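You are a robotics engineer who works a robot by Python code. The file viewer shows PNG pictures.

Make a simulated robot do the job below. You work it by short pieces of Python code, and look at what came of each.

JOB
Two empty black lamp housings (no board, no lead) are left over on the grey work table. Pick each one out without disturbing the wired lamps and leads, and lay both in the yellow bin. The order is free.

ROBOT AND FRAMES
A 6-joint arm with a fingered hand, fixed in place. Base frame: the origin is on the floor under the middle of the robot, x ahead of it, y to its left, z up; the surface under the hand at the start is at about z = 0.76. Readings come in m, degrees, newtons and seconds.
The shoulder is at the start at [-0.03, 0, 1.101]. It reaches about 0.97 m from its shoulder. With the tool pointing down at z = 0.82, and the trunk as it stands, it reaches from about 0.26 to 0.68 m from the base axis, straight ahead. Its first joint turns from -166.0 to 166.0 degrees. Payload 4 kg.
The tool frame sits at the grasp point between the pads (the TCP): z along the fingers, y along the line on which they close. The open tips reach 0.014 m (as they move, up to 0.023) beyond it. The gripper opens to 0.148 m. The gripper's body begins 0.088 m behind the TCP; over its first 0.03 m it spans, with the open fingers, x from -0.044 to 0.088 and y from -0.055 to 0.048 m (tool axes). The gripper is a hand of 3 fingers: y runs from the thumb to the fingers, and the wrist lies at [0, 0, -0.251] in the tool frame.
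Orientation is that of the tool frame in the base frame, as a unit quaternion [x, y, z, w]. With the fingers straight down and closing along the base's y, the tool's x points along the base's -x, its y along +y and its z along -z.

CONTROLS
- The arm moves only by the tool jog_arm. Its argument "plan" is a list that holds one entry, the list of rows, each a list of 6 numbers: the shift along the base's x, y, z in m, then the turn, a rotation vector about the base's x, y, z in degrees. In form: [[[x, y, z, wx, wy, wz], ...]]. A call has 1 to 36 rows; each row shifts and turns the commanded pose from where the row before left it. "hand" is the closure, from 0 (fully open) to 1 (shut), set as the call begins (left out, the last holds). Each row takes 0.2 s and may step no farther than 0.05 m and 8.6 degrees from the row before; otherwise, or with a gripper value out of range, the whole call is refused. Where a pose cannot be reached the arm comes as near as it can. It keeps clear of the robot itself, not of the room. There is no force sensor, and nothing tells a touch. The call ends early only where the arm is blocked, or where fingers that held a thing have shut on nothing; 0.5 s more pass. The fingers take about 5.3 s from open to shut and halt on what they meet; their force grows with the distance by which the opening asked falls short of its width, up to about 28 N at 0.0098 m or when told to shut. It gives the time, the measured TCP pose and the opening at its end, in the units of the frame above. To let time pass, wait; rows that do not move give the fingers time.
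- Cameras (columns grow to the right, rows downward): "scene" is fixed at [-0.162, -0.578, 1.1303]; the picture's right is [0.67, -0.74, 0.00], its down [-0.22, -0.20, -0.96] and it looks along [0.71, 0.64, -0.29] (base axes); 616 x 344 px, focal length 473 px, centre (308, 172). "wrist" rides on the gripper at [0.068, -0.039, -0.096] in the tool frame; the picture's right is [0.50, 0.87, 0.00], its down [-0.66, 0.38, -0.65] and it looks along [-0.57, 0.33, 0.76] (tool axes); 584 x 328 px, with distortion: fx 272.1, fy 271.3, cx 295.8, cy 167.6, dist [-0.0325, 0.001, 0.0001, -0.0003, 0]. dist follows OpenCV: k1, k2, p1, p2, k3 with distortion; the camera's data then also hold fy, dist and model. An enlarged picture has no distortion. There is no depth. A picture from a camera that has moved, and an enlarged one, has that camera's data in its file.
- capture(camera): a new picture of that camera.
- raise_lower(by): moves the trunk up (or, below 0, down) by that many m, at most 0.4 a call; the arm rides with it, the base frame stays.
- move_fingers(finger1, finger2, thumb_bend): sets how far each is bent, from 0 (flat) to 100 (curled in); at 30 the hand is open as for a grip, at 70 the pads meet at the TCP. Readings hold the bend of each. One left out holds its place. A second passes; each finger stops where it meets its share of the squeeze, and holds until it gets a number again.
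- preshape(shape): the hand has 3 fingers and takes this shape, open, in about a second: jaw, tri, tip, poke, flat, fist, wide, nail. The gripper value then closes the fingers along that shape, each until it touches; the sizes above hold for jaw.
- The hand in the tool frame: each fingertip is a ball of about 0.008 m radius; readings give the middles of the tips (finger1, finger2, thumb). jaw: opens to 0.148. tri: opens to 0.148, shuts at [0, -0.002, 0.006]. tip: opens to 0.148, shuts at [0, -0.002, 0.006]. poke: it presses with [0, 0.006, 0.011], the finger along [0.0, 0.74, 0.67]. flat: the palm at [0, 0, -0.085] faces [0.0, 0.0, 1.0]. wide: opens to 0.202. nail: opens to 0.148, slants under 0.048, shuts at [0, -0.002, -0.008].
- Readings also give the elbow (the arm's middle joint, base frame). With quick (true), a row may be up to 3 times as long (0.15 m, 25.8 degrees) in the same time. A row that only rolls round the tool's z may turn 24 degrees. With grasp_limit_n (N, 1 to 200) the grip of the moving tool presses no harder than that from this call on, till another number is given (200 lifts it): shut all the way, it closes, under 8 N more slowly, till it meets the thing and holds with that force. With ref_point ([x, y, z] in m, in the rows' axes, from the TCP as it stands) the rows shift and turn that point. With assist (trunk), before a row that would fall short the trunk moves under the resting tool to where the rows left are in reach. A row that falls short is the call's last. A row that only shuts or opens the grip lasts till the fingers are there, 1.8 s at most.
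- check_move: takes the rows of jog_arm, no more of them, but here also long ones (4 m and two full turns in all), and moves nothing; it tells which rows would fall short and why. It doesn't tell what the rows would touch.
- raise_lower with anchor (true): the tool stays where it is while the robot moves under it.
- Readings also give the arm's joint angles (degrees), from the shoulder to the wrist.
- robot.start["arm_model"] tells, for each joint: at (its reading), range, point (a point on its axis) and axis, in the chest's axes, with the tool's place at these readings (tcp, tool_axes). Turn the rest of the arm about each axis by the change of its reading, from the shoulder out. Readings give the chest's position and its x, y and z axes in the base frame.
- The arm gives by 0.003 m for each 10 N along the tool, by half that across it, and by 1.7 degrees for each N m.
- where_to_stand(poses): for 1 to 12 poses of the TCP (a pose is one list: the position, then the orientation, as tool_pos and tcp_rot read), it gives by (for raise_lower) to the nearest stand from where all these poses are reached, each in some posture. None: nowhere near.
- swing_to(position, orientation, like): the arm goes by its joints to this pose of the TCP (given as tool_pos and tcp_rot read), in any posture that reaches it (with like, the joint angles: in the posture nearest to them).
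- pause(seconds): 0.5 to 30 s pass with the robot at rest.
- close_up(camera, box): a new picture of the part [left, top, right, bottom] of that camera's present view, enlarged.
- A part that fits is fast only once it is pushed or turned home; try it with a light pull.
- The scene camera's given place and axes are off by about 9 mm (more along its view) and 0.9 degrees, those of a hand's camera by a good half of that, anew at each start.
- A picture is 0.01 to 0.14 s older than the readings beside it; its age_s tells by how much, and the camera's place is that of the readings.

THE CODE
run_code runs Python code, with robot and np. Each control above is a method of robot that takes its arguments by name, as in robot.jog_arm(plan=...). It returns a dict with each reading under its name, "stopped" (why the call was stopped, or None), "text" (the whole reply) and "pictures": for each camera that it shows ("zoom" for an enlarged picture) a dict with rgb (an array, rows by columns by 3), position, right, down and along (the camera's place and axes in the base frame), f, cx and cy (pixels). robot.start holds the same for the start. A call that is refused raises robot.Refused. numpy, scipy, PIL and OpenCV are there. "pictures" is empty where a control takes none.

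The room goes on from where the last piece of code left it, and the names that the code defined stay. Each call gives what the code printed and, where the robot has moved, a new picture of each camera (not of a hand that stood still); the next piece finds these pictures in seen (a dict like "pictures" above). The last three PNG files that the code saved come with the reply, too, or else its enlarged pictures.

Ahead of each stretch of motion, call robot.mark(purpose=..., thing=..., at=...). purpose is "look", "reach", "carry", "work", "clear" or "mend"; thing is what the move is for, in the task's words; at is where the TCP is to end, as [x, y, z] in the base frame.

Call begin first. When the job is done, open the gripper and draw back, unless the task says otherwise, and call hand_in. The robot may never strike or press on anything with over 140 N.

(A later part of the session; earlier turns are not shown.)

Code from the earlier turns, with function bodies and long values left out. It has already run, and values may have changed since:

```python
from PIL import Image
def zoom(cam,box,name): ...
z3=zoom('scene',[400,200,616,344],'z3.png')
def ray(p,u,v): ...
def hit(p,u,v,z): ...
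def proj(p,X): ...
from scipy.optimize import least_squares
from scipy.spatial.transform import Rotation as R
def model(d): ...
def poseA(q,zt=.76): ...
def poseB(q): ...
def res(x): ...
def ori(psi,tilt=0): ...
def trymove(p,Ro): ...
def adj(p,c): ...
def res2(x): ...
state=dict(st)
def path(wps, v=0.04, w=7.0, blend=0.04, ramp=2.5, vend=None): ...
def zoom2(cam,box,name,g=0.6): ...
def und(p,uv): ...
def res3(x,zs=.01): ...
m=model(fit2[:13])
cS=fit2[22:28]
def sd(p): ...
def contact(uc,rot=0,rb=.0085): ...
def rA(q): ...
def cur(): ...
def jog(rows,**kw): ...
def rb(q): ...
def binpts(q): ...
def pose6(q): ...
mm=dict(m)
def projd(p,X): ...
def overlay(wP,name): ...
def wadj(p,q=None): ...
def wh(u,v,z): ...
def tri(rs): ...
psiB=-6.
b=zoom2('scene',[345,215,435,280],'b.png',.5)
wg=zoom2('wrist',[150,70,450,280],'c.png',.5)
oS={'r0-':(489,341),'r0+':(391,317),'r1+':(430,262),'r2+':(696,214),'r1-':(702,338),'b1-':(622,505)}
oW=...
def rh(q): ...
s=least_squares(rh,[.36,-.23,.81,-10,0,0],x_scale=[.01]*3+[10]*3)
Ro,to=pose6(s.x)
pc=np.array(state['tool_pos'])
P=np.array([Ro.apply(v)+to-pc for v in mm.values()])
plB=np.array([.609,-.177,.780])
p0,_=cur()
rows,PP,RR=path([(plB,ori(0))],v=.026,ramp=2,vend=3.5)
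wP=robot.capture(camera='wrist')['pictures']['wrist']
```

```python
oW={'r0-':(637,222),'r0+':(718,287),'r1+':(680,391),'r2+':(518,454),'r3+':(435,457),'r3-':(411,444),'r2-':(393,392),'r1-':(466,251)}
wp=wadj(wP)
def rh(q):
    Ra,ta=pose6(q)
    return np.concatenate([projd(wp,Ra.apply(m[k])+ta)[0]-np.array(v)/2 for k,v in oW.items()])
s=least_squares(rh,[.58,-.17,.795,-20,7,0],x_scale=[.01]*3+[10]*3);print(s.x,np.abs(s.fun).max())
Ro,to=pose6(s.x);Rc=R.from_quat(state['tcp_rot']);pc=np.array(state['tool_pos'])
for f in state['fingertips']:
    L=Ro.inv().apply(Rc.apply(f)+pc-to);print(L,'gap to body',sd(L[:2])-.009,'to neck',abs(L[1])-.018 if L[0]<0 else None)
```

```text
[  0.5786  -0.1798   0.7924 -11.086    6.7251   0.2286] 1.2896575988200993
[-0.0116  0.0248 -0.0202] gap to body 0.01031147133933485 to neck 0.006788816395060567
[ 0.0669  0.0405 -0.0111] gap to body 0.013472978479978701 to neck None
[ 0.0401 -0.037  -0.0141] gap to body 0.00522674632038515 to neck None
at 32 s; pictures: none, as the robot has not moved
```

```python
robot.mark(purpose='clear',thing='yellow bin with both housings',at=[.53,-.185,.98])
rows,PP,RR=path([([.609,-.177,.92],ori(0))],v=.036,ramp=3,vend=1.2)
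r=jog(rows)
if not r['stopped']:
    rows,PP,RR=path([([.595,-.178,.965],ori(0)),([.53,-.185,.98],ori(0))],v=.026,blend=.03,ramp=1.2,vend=3)
    r=jog(rows,hand=0.0)
sc=robot.capture(camera='scene')['pictures']['scene']
Image.fromarray(np.vstack([robot.start['pictures']['scene']['rgb'][100:],sc['rgb'][100:]])).resize((1232,976),Image.LANCZOS).save('cmp.png')
z3b=robot.close_up(camera='scene',box=[400,200,616,344])['pictures']['zoom']
Image.fromarray(np.vstack([z3['rgb'],z3b['rgb']])).save('cmp2.png')
wE=zoom2('wrist',[150,20,430,210],'wE.png',.7)
```

```text
time: 33.7
tool_pos: [0.6094, -0.1751, 0.9198]
tcp_rot: [0.003, 1.0, 0.001, 0.001]
finger_gap: 0.0779
shape: jaw
bend: [49.0, 49.0, 49.0]
fingertips: [[0.0392, 0.0231, 0.0058], [-0.0413, 0.0238, 0.0061], [-0.0004, -0.0473, 0.006]]
joint angles: [15.7, 47.6, 0.0, 58.2, 2.6, 65.6, -106.3]
elbow: [0.2938, -0.0805, 1.2754]
joints allow a turn about the tool's z of: [270.0, -60.0]
trunk travel left (down, up): [-0.252, 0.065]
chest position: [-0.0606, -0.0001, 1.1049]
chest axes: [[0.9883, 0.0, -0.1524], [0.0, 1.0, -0.0001], [0.1524, 0.0001, 0.9883]]
time: 35.3
tool_pos: [0.5301, -0.1831, 0.9806]
tcp_rot: [0.002, 1.0, 0.0, 0.001]
finger_gap: 0.148
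shape: jaw
bend: [30.0, 30.0, 30.0]
fingertips: [[0.0712, 0.0409, 0.0055], [-0.0709, 0.0413, 0.0056], [-0.0009, -0.0822, 0.006]]
joint angles: [19.0, 31.2, 0.0, 79.5, 3.3, 60.8, -110.1]
elbow: [0.2251, -0.0725, 1.363]
joints allow a turn about the tool's z of: [280.0, -60.0]
trunk travel left (down, up): [-0.252, 0.065]
chest position: [-0.0607, -0.0002, 1.1049]
chest axes: [[0.9883, 0.0, -0.1524], [0.0, 1.0, 0.0], [0.1524, 0.0, 0.9883]]
at 35 s; pictures: scene, wrist, cmp.png, cmp2.png, wE.png
```

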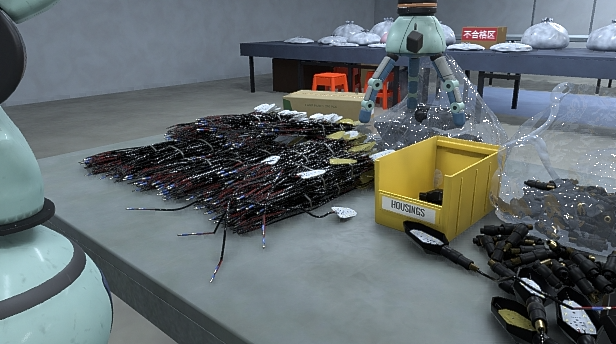

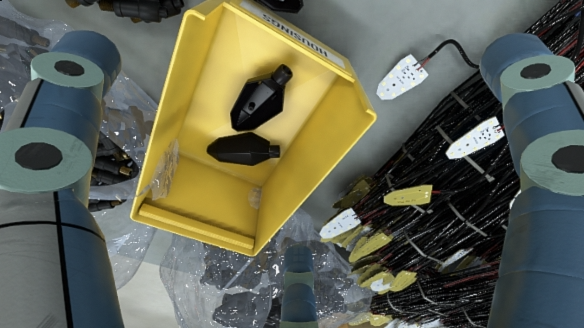

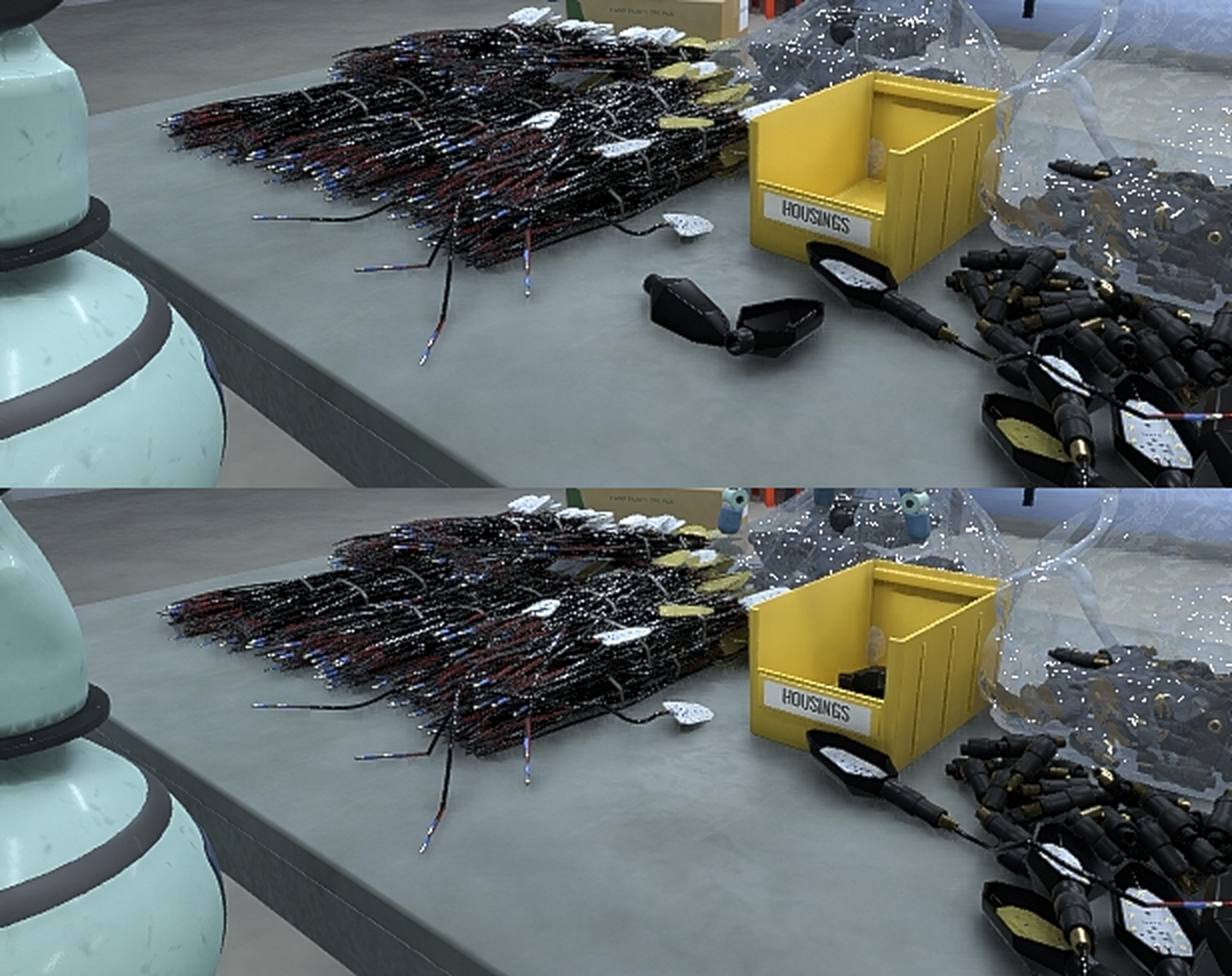

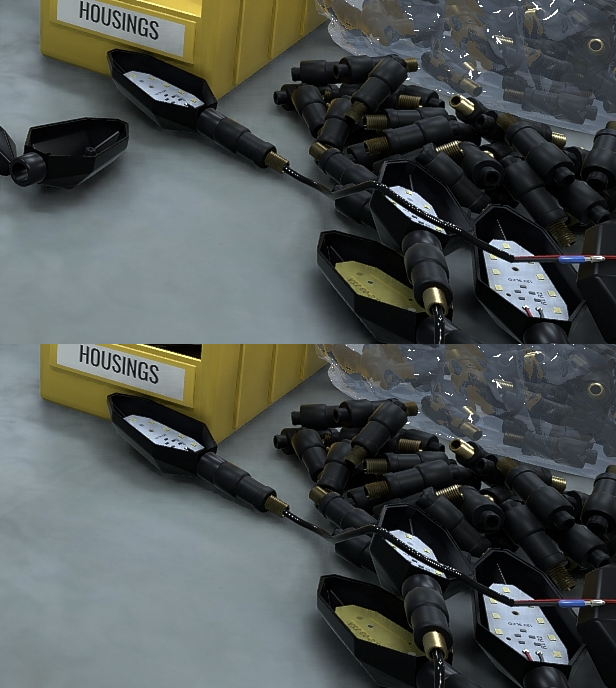

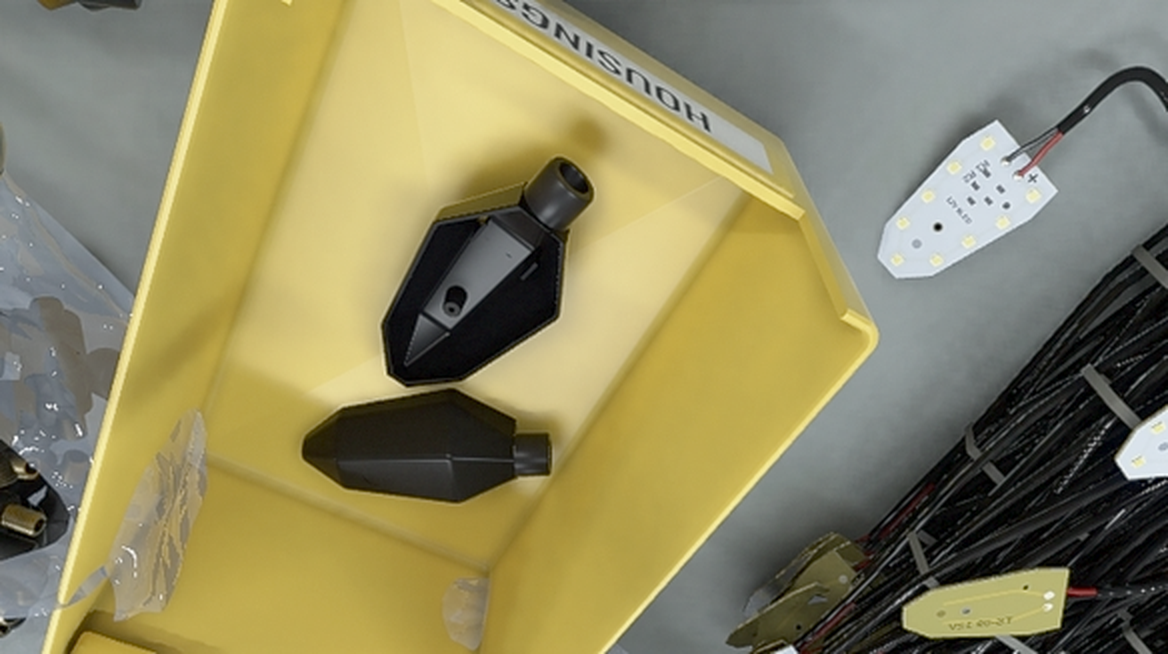

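Request:
hand_in()

```text
Handed in.
```

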